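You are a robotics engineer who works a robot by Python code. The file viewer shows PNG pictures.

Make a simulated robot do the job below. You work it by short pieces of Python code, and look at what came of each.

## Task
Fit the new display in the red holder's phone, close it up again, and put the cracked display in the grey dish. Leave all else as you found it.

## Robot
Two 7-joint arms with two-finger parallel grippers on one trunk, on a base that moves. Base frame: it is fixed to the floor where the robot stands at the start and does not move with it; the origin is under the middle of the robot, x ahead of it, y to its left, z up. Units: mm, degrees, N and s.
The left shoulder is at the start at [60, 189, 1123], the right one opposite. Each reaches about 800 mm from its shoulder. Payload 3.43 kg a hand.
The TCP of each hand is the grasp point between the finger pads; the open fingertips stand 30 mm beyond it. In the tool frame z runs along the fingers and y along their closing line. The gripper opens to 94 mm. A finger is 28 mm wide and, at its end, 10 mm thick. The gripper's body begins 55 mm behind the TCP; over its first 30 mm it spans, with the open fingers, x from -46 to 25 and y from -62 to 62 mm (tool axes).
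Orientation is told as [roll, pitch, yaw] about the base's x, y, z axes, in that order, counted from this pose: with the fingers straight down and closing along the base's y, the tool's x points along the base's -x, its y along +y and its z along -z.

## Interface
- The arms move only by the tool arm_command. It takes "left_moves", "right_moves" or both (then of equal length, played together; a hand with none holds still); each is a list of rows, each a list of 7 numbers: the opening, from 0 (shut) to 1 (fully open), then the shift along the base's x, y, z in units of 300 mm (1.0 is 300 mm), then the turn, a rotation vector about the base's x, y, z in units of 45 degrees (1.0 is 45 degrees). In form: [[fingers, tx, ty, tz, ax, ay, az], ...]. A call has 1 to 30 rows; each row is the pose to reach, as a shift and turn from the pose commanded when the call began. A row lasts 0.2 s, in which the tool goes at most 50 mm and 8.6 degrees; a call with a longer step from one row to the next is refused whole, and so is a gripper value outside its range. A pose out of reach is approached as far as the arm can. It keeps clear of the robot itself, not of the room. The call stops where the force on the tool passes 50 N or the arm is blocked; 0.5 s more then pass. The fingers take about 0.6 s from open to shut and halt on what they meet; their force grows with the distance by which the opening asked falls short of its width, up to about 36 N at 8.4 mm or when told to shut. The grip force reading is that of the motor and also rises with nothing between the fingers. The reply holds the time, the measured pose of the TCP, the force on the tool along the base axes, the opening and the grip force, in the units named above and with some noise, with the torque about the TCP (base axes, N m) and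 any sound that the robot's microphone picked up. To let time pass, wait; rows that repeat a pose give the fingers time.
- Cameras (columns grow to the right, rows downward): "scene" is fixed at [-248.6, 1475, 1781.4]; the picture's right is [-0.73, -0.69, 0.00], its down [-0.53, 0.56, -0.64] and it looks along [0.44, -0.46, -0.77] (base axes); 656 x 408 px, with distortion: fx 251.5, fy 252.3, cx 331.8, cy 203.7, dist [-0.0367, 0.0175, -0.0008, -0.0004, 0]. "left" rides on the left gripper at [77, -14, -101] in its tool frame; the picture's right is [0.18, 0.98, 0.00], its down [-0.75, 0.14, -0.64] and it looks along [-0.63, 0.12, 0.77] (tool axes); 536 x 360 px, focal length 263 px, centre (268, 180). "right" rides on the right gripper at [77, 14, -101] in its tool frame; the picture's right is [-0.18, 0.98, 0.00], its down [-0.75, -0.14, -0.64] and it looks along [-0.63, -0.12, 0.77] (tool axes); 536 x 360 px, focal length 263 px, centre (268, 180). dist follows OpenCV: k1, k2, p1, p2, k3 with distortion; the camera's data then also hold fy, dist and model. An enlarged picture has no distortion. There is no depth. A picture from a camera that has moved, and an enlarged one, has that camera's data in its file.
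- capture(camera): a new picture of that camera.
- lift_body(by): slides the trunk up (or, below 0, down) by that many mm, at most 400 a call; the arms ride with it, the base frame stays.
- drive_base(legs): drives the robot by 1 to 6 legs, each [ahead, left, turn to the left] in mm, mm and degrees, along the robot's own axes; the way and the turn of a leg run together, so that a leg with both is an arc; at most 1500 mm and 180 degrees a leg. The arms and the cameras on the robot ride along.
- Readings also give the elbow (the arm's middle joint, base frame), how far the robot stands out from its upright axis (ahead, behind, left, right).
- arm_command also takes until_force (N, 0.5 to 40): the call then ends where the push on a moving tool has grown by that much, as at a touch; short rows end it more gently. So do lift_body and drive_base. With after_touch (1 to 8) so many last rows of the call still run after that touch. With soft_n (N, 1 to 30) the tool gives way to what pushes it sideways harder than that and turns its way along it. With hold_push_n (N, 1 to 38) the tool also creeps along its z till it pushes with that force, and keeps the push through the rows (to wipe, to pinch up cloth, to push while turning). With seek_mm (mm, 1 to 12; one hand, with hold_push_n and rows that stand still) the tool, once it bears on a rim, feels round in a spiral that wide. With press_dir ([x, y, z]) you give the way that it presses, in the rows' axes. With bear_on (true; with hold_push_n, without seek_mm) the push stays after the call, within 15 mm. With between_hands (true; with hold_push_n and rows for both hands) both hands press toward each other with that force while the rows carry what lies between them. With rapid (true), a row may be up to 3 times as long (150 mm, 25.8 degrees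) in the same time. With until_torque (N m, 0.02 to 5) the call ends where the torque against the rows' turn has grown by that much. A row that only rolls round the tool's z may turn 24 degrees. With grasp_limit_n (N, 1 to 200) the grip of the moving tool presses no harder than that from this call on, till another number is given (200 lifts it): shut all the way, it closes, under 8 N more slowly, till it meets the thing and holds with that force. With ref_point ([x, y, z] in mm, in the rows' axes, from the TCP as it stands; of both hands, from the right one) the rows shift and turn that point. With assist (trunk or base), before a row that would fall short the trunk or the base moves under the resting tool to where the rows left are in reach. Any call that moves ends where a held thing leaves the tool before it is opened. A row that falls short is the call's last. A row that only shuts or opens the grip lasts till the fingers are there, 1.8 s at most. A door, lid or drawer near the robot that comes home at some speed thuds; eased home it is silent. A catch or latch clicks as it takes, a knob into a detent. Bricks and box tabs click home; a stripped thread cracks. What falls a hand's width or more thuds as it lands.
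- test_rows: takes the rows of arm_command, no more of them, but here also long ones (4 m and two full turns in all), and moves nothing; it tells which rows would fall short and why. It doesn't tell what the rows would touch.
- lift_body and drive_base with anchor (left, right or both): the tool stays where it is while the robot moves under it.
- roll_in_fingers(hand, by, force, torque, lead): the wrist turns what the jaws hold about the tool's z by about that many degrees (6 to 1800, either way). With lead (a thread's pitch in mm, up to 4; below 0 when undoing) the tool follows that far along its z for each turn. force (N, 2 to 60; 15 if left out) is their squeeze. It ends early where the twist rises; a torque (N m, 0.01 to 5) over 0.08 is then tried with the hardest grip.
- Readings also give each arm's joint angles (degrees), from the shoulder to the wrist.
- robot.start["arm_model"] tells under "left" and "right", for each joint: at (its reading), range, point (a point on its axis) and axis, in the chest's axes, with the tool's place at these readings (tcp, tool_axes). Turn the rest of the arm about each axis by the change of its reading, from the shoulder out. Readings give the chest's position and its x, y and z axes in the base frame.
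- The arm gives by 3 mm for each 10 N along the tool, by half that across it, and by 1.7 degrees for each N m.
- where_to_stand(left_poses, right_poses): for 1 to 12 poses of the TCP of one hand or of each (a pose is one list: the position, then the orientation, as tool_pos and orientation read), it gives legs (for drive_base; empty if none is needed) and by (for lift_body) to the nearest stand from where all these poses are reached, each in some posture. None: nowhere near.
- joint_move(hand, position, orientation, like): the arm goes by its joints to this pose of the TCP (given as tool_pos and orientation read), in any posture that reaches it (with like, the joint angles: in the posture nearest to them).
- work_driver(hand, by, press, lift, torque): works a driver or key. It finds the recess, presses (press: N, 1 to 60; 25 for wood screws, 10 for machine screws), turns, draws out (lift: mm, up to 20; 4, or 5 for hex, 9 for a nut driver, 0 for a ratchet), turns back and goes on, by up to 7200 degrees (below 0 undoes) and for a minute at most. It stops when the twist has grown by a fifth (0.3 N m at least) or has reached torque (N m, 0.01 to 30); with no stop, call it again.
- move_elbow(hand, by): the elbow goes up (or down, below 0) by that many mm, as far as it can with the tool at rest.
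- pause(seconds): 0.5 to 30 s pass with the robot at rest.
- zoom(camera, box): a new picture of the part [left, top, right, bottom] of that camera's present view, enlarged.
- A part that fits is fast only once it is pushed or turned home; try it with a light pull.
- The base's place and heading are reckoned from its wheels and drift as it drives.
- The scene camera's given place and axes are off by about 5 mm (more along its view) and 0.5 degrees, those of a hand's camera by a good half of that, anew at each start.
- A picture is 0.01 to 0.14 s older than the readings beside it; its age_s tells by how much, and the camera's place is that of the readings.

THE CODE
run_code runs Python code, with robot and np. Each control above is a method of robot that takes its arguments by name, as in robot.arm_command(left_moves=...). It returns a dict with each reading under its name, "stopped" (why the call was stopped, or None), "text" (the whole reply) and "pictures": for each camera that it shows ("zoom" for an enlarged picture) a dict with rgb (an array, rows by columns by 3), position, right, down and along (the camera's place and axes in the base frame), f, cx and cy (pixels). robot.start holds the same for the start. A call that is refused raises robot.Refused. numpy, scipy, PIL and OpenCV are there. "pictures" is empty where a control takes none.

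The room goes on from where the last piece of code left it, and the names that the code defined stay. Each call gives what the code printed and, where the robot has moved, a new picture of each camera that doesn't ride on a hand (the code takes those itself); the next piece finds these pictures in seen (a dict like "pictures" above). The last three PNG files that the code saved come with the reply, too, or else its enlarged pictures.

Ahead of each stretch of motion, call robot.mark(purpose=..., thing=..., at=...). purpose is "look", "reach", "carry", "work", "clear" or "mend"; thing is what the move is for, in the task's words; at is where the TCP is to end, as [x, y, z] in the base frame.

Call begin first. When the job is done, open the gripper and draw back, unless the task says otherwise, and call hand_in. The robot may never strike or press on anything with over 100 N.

Request:
begin()

```text
The code runs in /workdir/runs/start0.
time: 0.0
left_tool_pos: [415.7, 168.5, 1087.3]
left_orientation: [0.0, 0.0, 0.1]
left_force: [1.5, -0.4, -0.3]
left_torque: [0.0, 0.0, 0.0]
left_grip_width: 94.0
left_gripper_force: 0.1
left_joint angles: [-3.2, 14.2, 1.0, 109.8, 0.0, 55.0, 3.2]
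left_elbow: [174.1, 182.3, 1421.7]
right_tool_pos: [366.0, -193.6, 1030.6]
right_orientation: [0.0, 0.2, 0.0]
right_force: [0.5, 0.5, -0.2]
right_torque: [-0.01, 0.0, -0.05]
right_grip_width: 93.9
right_gripper_force: 0.1
right_joint angles: [0.7, 4.4, 16.6, 118.0, 0.0, 41.0, -0.7]
right_elbow: [159.2, -190.9, 1419.0]
trunk travel left (down, up): [-695.0, 295.0]
robot x, y, heading: [1.8, -2.7, -0.2]
stands out: [462.0, 230.0, 258.0, 255.0]
chest position: [1.3, 0.6, 1123.3]
chest axes: [[1.0, 0.0, -0.0012], [0.0, 1.0, 0.0001], [0.0012, -0.0001, 1.0]]
at 0 s; pictures: scene
```

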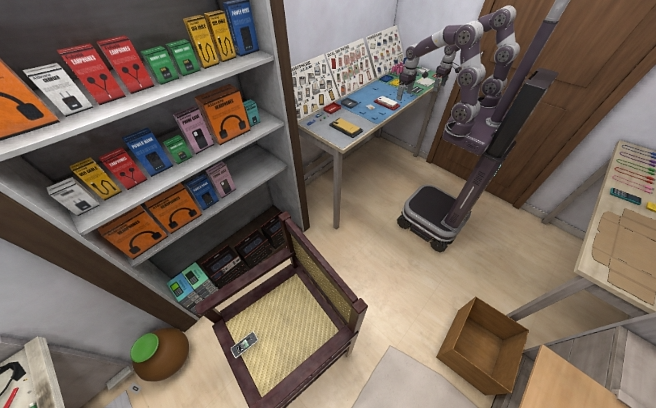

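```python
from PIL import Image
def save(p,name,scale=1):
    im=Image.fromarray(p['rgb'])
    if scale!=1: im=im.resize((int(im.width*scale),int(im.height*scale)),Image.LANCZOS)
    im.save(name)
z=robot.zoom(camera='scene',box=[290,30,450,150])
save(z['pictures']['zoom'],'z.png')
print({k:v for k,v in z['pictures']['zoom'].items() if k!='rgb'})
l=robot.capture(camera='left'); r=robot.capture(camera='right')
save(l['pictures']['left'],'l.png',2); save(r['pictures']['right'],'r.png',2)
print(l['text']); print({k:v for k,v in l['pictures']['left'].items() if k!='rgb'})
print(robot.start.keys()); print(robot.start['arm_model'])
```

```text
{'position': array([-248.6, 1475. , 1781.4]), 'right': array([-0.7279, -0.6857,  0.    ]), 'down': array([-0.5279,  0.5604, -0.6382]), 'along': array([ 0.4376, -0.4645, -0.7699]), 'f': 846.4, 'cx': 196.7, 'cy': 592.0, 'age_s': 0.097}
taken
{'position': array([ 339.1,  154.7, 1190.4]), 'right': array([-0.1847,  0.9828,  0.0023]), 'down': array([0.755 , 0.1404, 0.6405]), 'along': array([ 0.6292,  0.1201, -0.7679]), 'f': 262.9, 'cx': 268.0, 'cy': 180.0, 'age_s': 0.112}
dict_keys(['stopped', 'text', 'time', 'left_tool_pos', 'left_orientation', 'left_force', 'left_torque', 'left_grip_width', 'left_gripper_force', 'left_joint angles', 'left_elbow', 'right_tool_pos', 'right_orientation', 'right_force', 'right_torque', 'right_grip_width', 'right_gripper_force', 'right_joint angles', 'right_elbow', 'trunk travel left (down, up)', 'robot x, y, heading', 'stands out', 'chest position', 'chest axes', 'pictures', 'arm_model'])
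{'left': {'at': [-3.18, 14.18, 0.96, 109.84, -0.01, 55.01, 3.18], 'range': [[-129.0, 129.0], [-18.0, 155.0], [-26.0, 95.0], [2.0, 147.0], [-164.0, 164.0], [-115.0, 55.0], [-172.0, 172.0]], 'point': [[58.8, 188.9, -99.5], [58.7, 188.9, 0.5], [97.3, 186.7, 154.4], [172.0, 182.6, 298.7], [262.7, 177.5, 277.6], [413.3, 169.2, 172.3], [413.4, 169.2, 102.3]], 'axis': [[-0.0012, 0.0001, 1.0], [0.0555, 0.9985, 0.0], [0.0555, 0.9985, 0.0], [0.0555, 0.9985, 0.0], [-0.8187, 0.0455, 0.5724], [0.0556, 0.9985, 0.0001], [-0.0013, 0.0, 1.0]], 'slides': [False, False, False, False, False, False, False], 'tcp': [413.5, 169.2, -32.7], 'tool_axes': [[-1.0, 0.0001, -0.0013], [0.0001, 1.0, 0.0], [0.0013, 0.0, -1.0]]}, 'right': {'at': [0.71, 4.36, 16.64, 118.01, 0.0, 40.99, -0.72], 'range': [[-129.0, 129.0], [-18.0, 155.0], [-26.0, 95.0], [2.0, 147.0], [-164.0, 164.0], [-115.0, 55.0], [-172.0, 172.0]], 'point': [[58.8, -188.8, -99.5], [58.7, -188.8, 0.5], [70.6, -188.9, 158.8], [159.6, -190.0, 294.7], [242.6, -191.0, 252.2], [363.5, -192.5, 113.5], [363.5, -192.6, 43.5]], 'axis': [[0.0012, -0.0001, -1.0], [0.0124, 0.9999, 0.0], [0.0124, 0.9999, 0.0], [0.0124, 0.9999, 0.0], [0.6568, -0.0082, -0.754], [0.0124, 0.9999, 0.0], [0.0013, -0.0001, -1.0]], 'slides': [False, False, False, False, False, False, False], 'tcp': [363.7, -192.6, -91.5], 'tool_axes': [[-1.0, -0.0002, -0.0013], [-0.0002, 1.0, -0.0001], [0.0013, -0.0001, -1.0]]}}
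at 0 s; pictures: z.png, l.png, r.png
```

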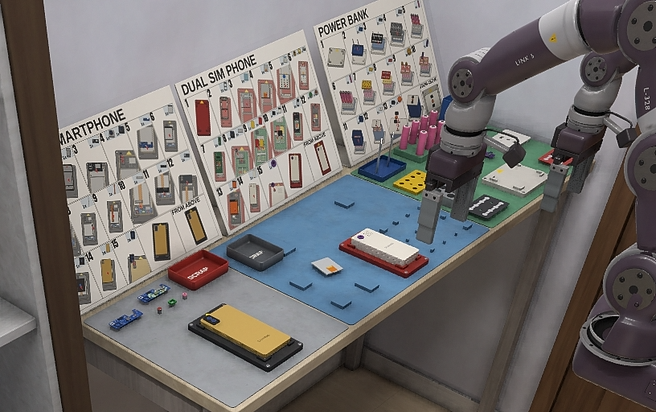

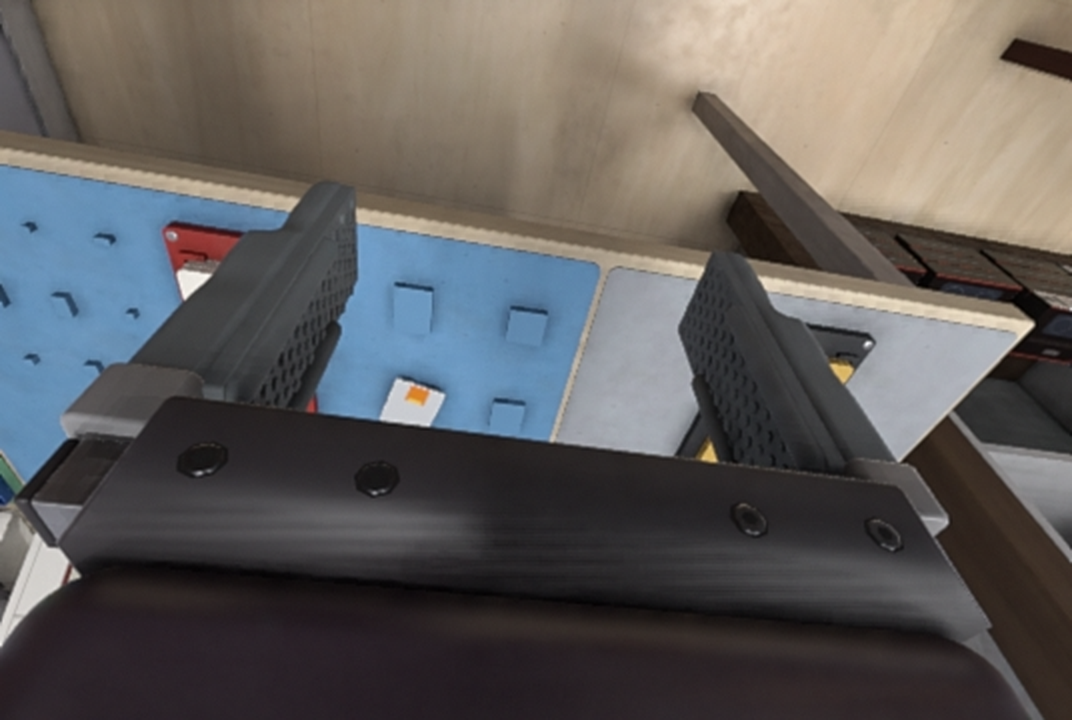

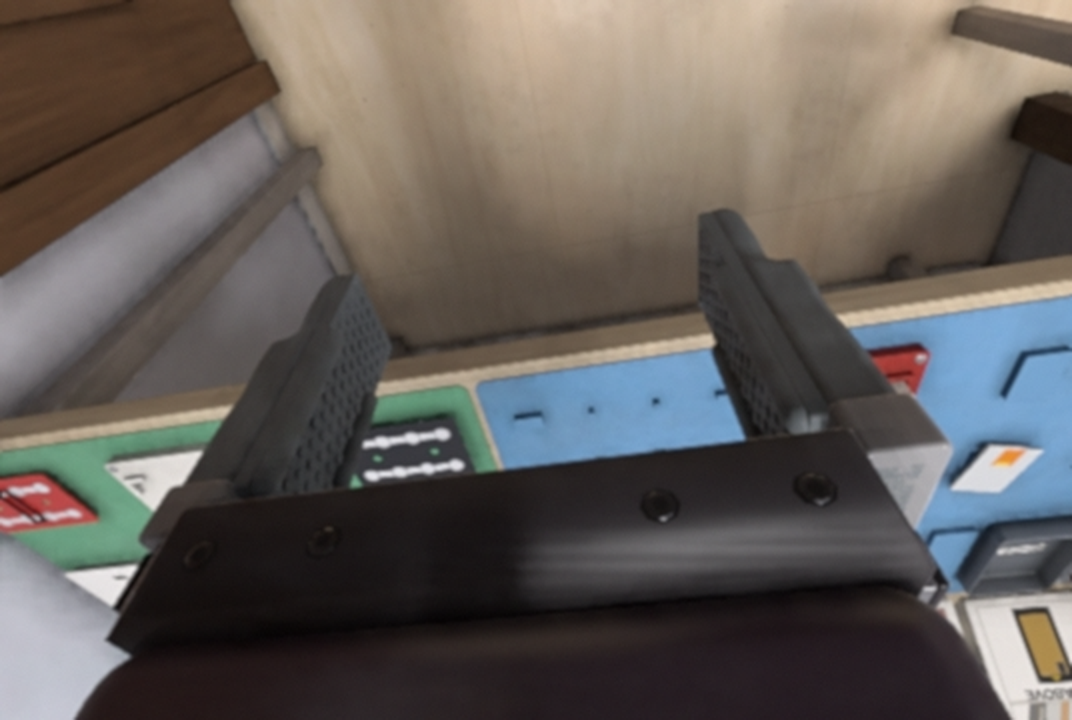

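```python
def zs(cam,box,name,scale=2):
    z=robot.zoom(camera=cam,box=box)['pictures']['zoom']; save(z,name,scale); return z
a=zs('scene',[325,33,385,93],'a.png',3)
b=zs('scene',[340,75,410,125],'b.png',2)
c=zs('scene',[360,28,430,88],'c.png',2)
print(a['rgb'].shape,a['f'],b['f'])
```

```text
(412, 656, 3) 1687.1 2032.7
at 0 s; pictures: a.png, b.png, c.png
```

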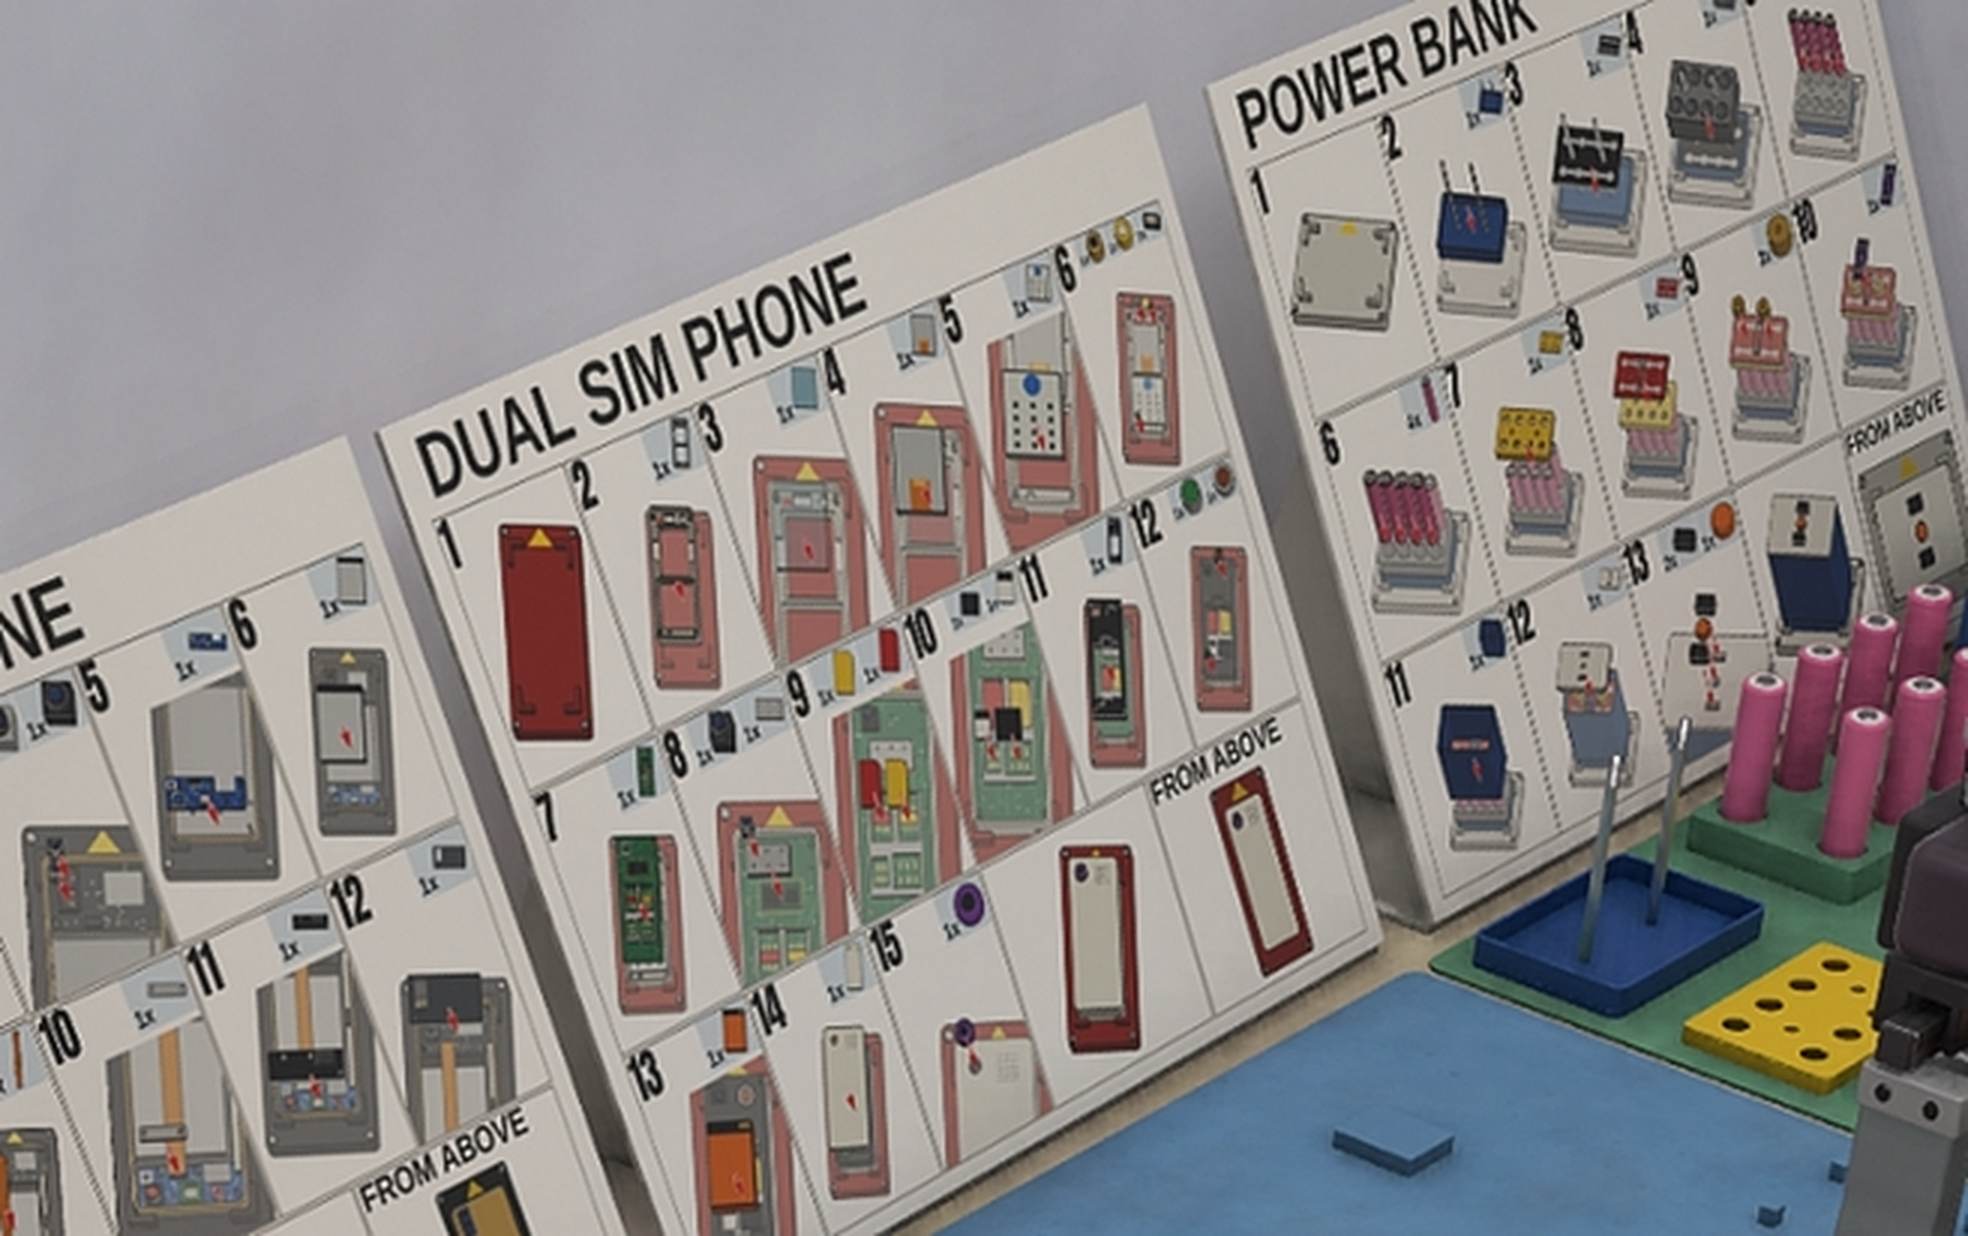

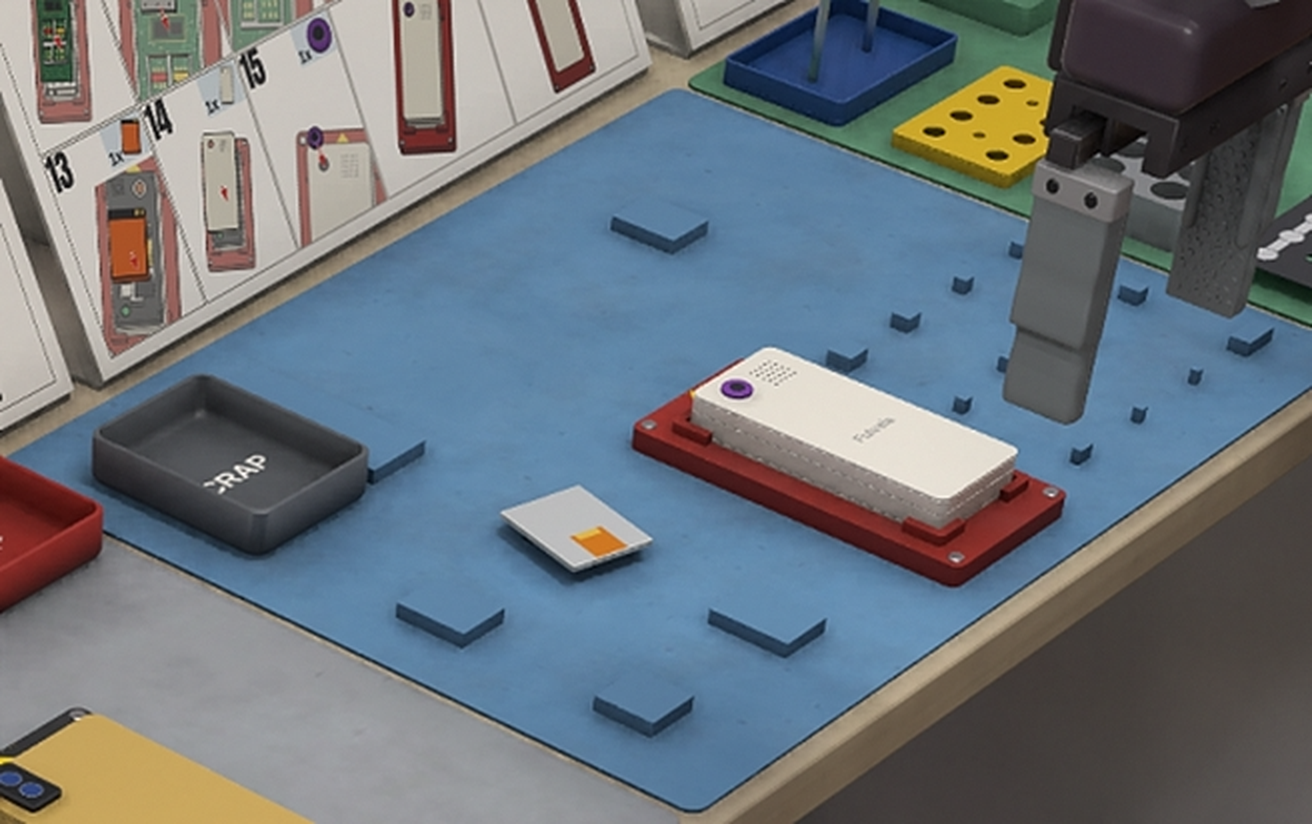

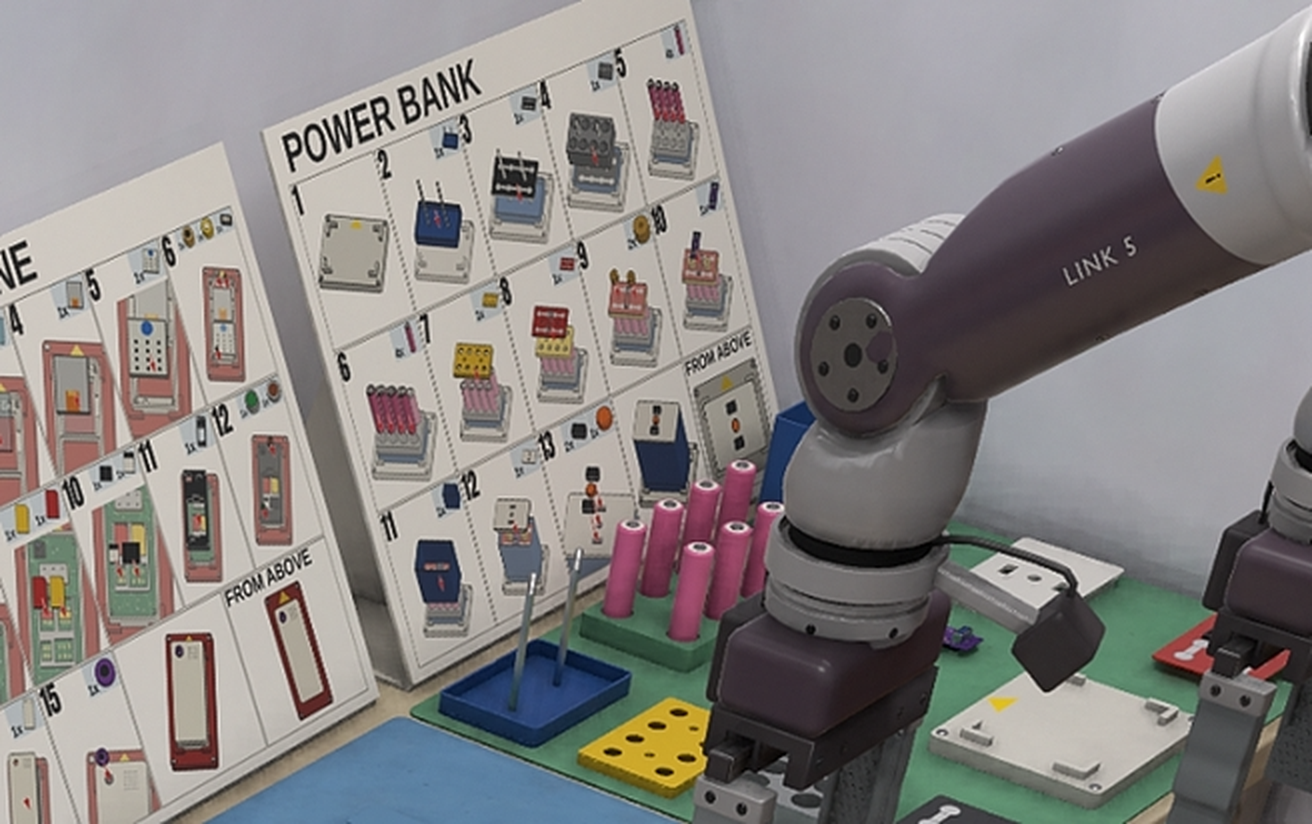

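```python
a=zs('scene',[331,45,369,69],'a.png',3)
b=zs('scene',[335,62,373,86],'b.png',3)
c=zs('scene',[370,93,402,113],'c.png',3)
```

```text
at 0 s; pictures: a.png, b.png, c.png
```

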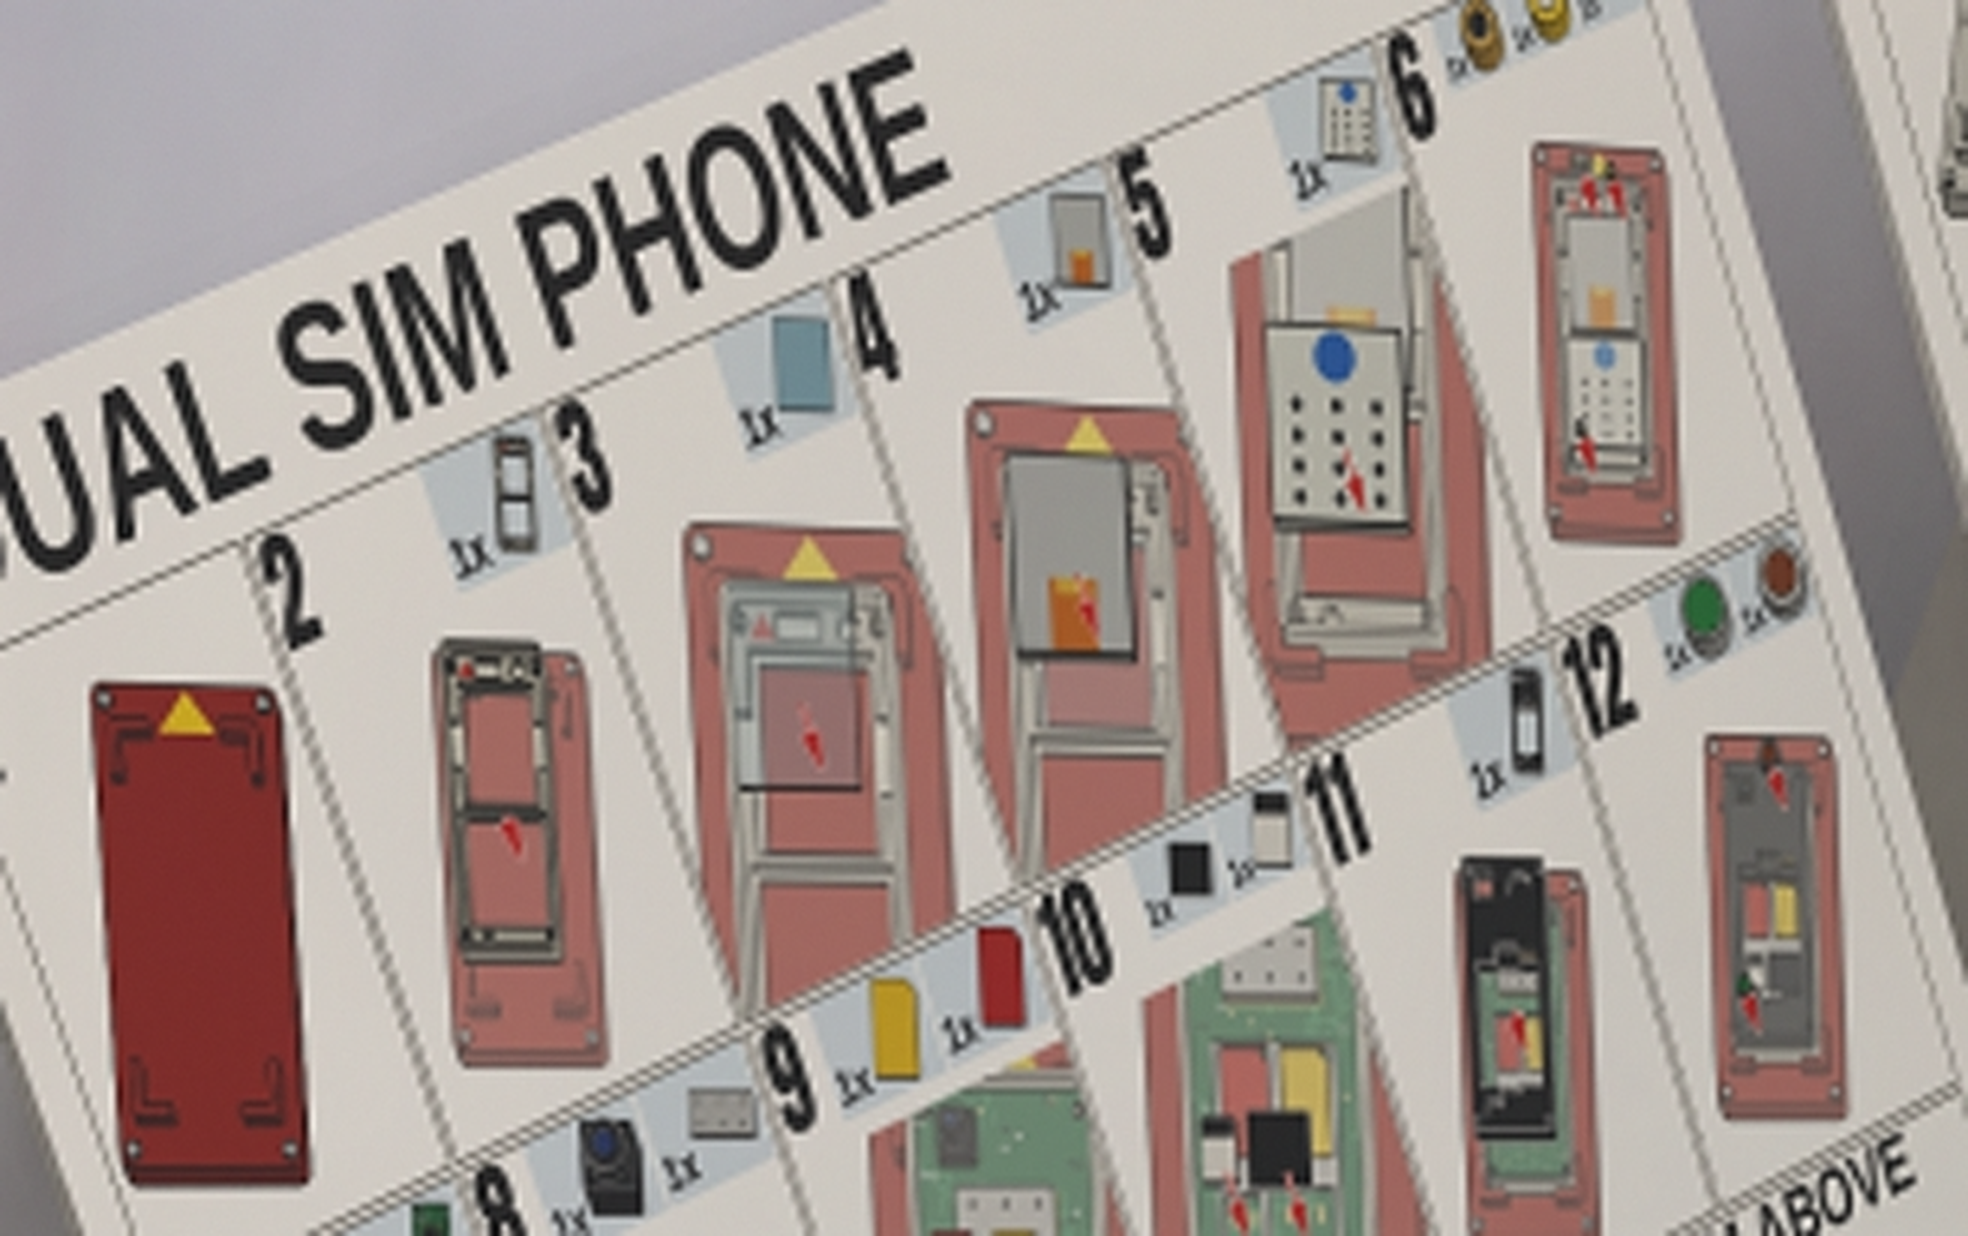

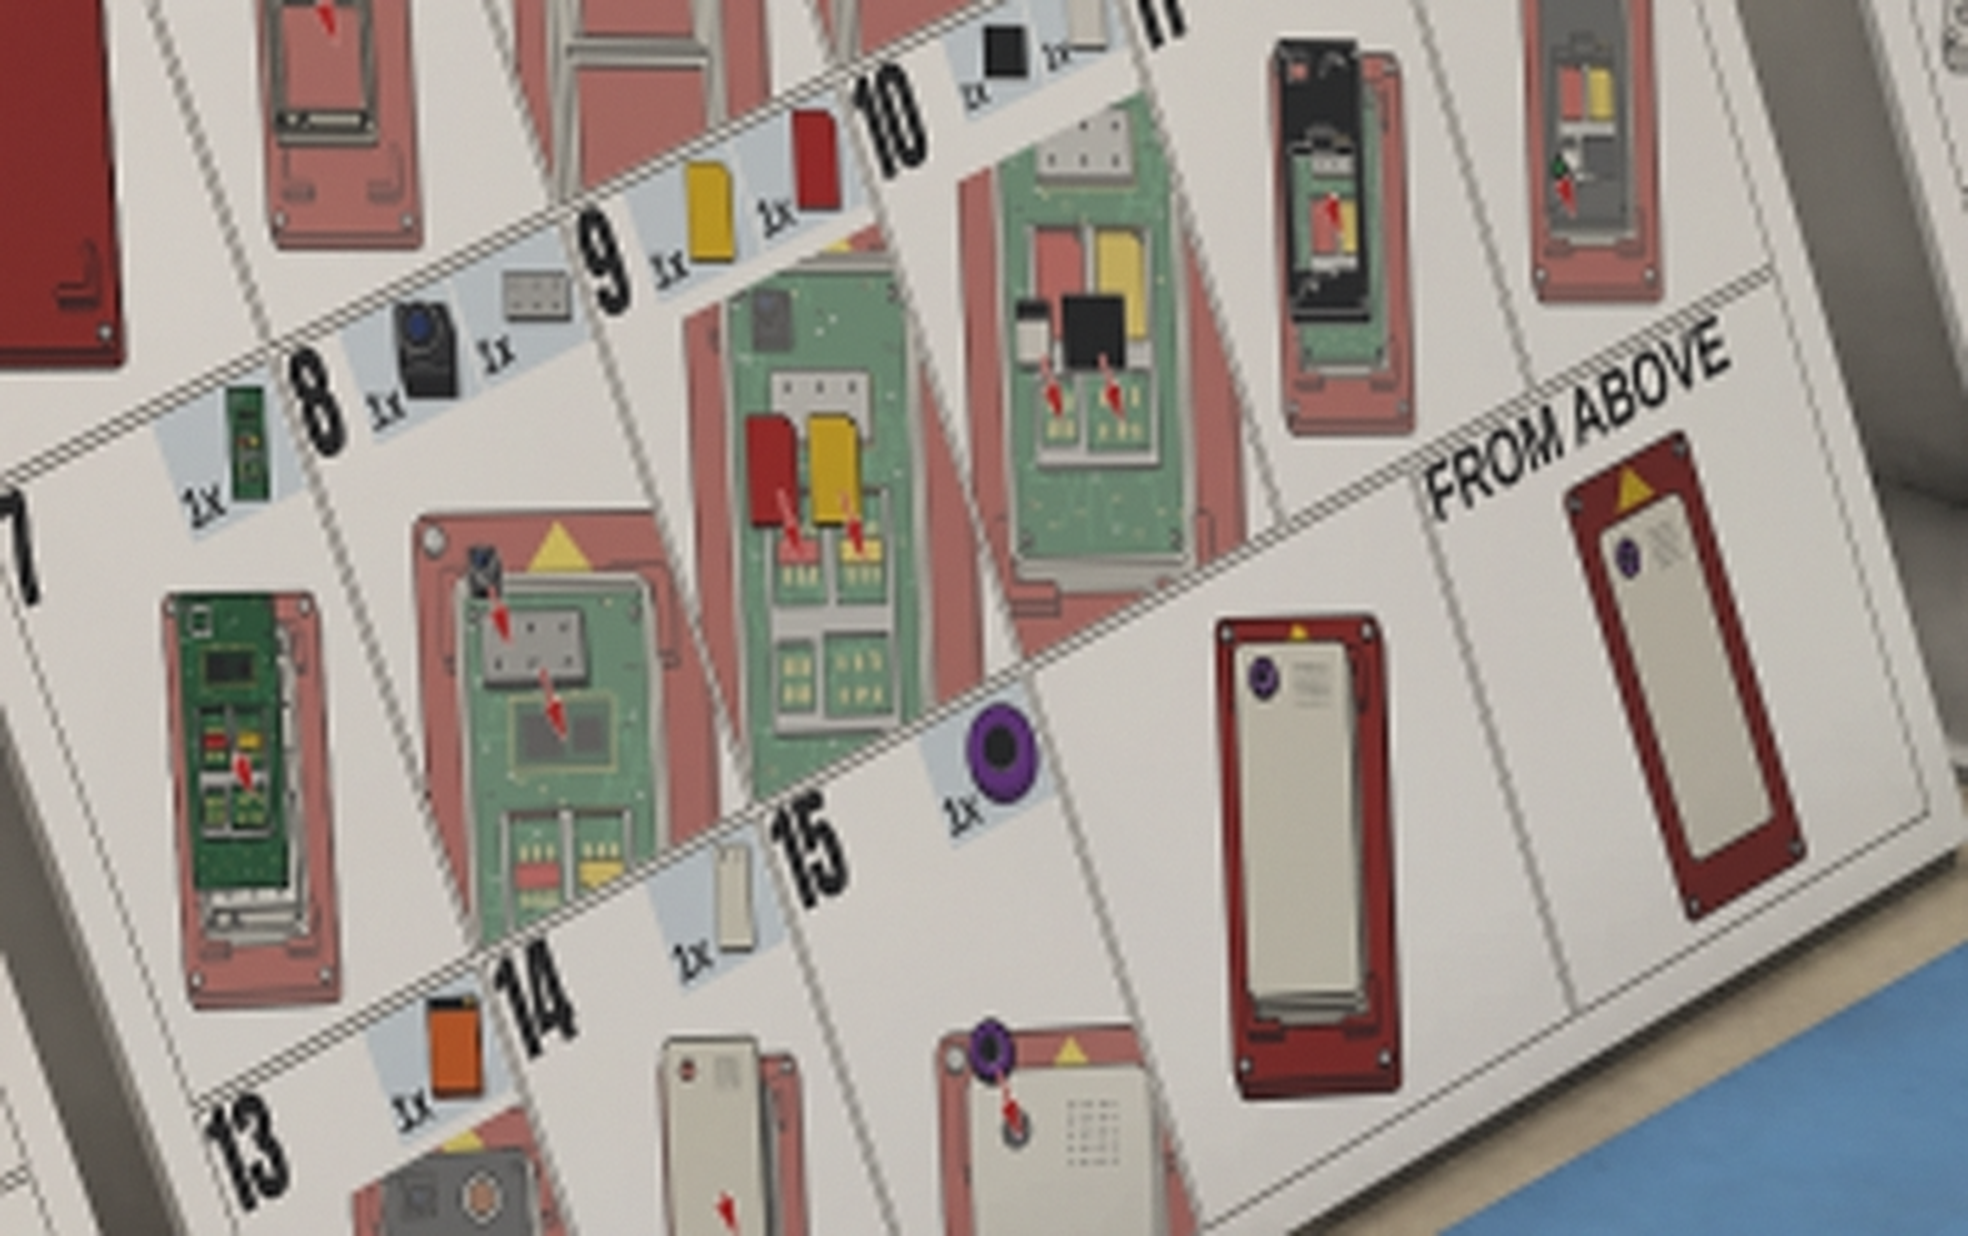

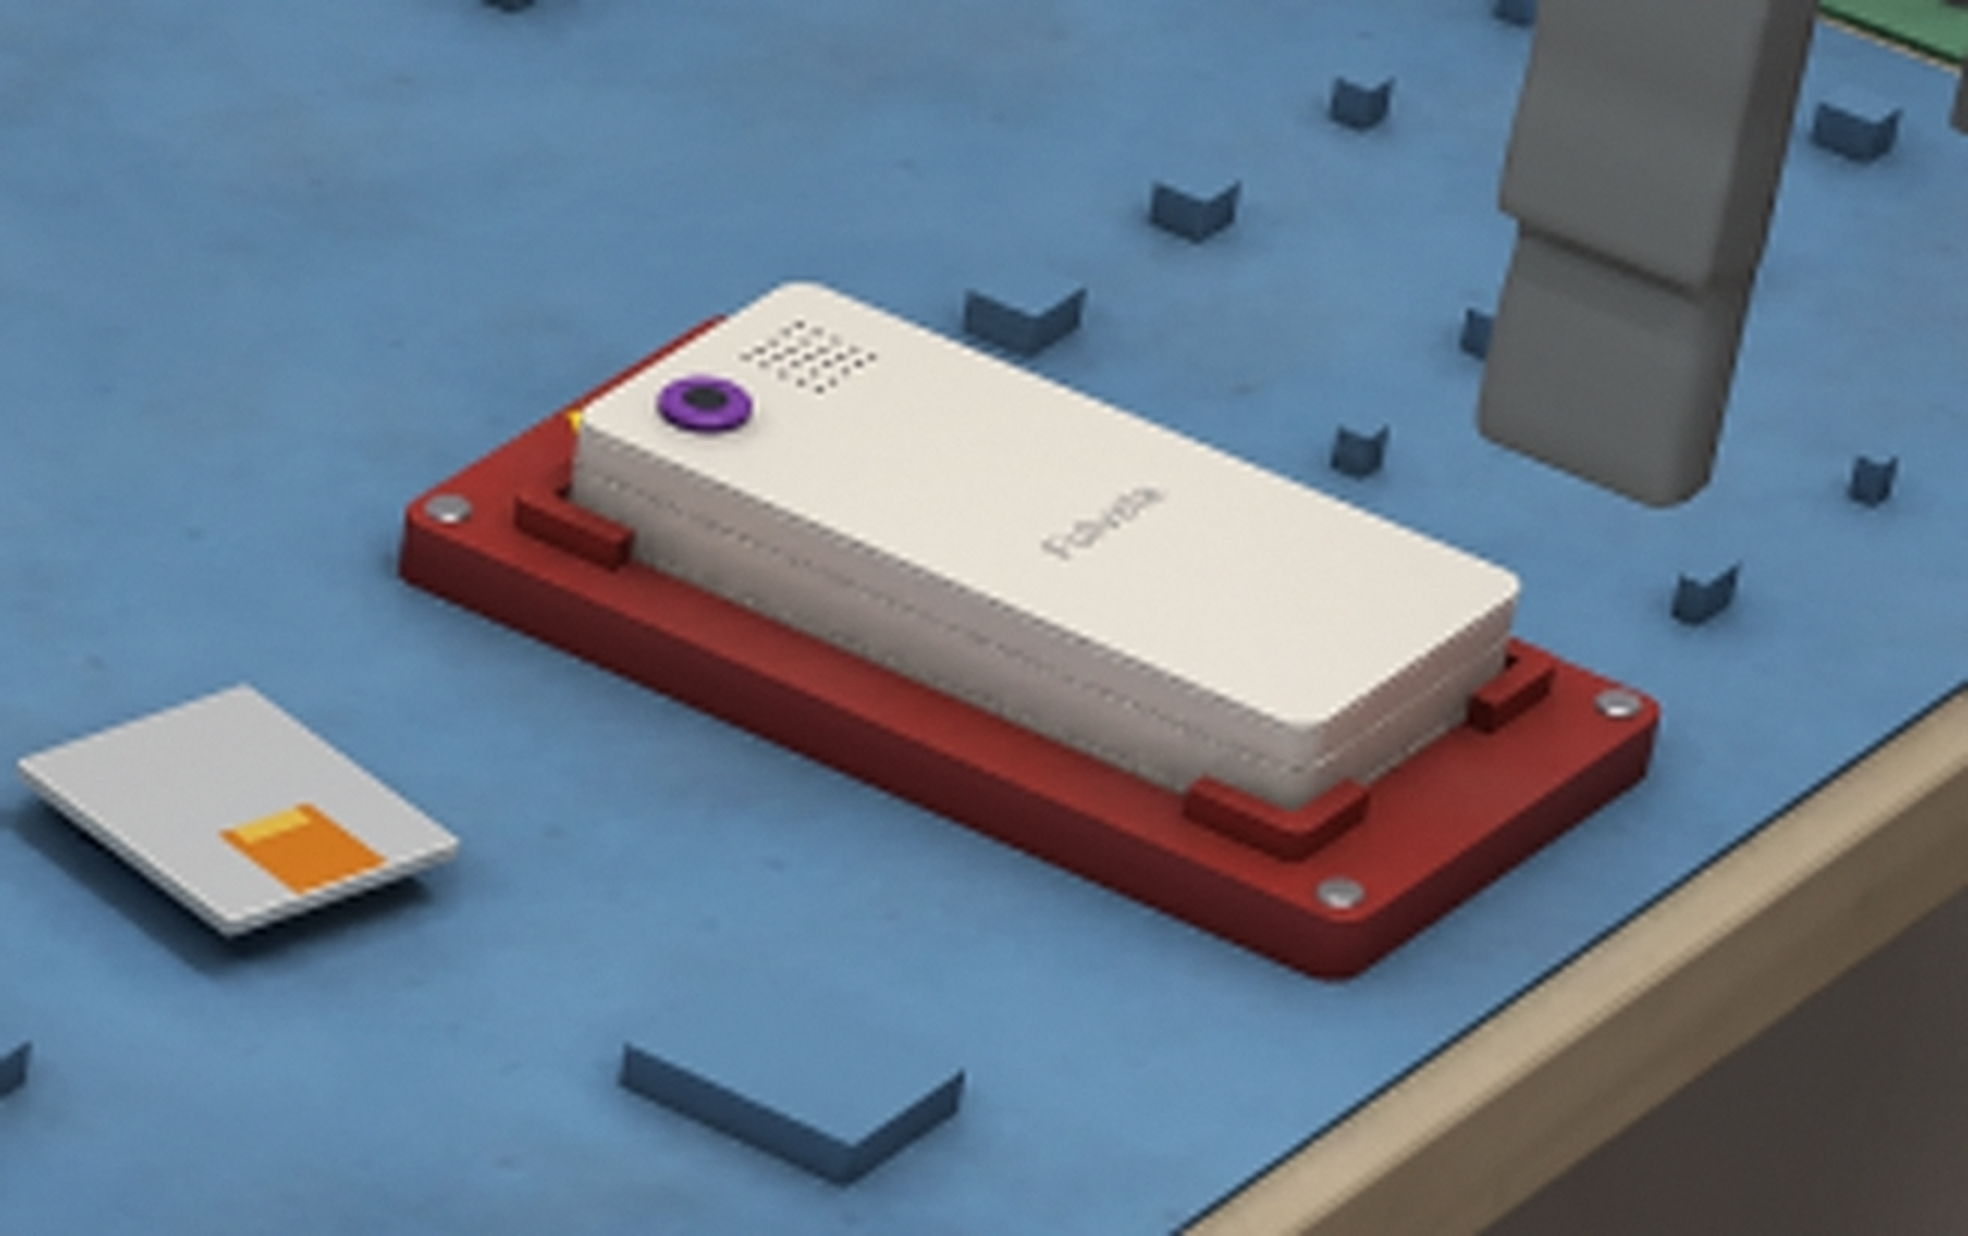

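```python
import cv2
def ray(p,u,v,s=1):
    u=(u+0.5)/s-0.5; v=(v+0.5)/s-0.5
    d=p['along']+p['right']*(u-p['cx'])/p['f']+p['down']*(v-p['cy'])/p['f']
    return np.array(p['position'],float),d/np.linalg.norm(d)
def onz(p,u,v,z,s=1):
    o,d=ray(p,u,v,s); return o+d*(z-o[2])/d[2]
def tri(rays):
    A=np.zeros((3,3));b=np.zeros(3)
    for o,d in rays:
        M=np.eye(3)-np.outer(d,d);A+=M;b+=M@o
    x=np.linalg.solve(A,b)
    return x,[np.linalg.norm(np.cross(x-o,d)) for o,d in rays]
def proj(p,X,s=1):
    X=np.array(X,float)-p['position']
    w=X@p['along']
    return np.stack([((X@p['right'])/w*p['f']+p['cx']+0.5)*s-0.5,((X@p['down'])/w*p['f']+p['cy']+0.5)*s-0.5],-1)
np.set_printoptions(precision=2,suppress=True,linewidth=160)
S_phone=c
L1=zs('left',[150,110,300,220],'a.png',3)
L2=zs('left',[0,90,150,200],'b.png',3)
R1=zs('right',[400,150,536,330],'c.png',3)
for p in (L1,L2,R1): print(p['rgb'].shape,{k:v for k,v in p.items() if k!='rgb'})
```

```text
(360, 536, 3) {'position': array([ 339.1,  154.7, 1190.4]), 'right': array([-0.18,  0.98,  0.  ]), 'down': array([0.76, 0.14, 0.64]), 'along': array([ 0.63,  0.12, -0.77]), 'f': 860.5, 'cx': 408.7, 'cy': 229.1, 'age_s': 0.112}
(360, 536, 3) {'position': array([ 339.1,  154.7, 1190.4]), 'right': array([-0.18,  0.98,  0.  ]), 'down': array([0.76, 0.14, 0.64]), 'along': array([ 0.63,  0.12, -0.77]), 'f': 860.5, 'cx': 877.1, 'cy': 294.5, 'age_s': 0.112}
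(360, 536, 3) {'position': array([ 288.6, -179.7, 1131.2]), 'right': array([0.18, 0.98, 0.  ]), 'down': array([ 0.75, -0.14,  0.64]), 'along': array([ 0.63, -0.12, -0.77]), 'f': 525.9, 'cx': 0.0, 'cy': 60.0, 'age_s': 0.112}
at 0 s; pictures: a.png, b.png, c.png
```

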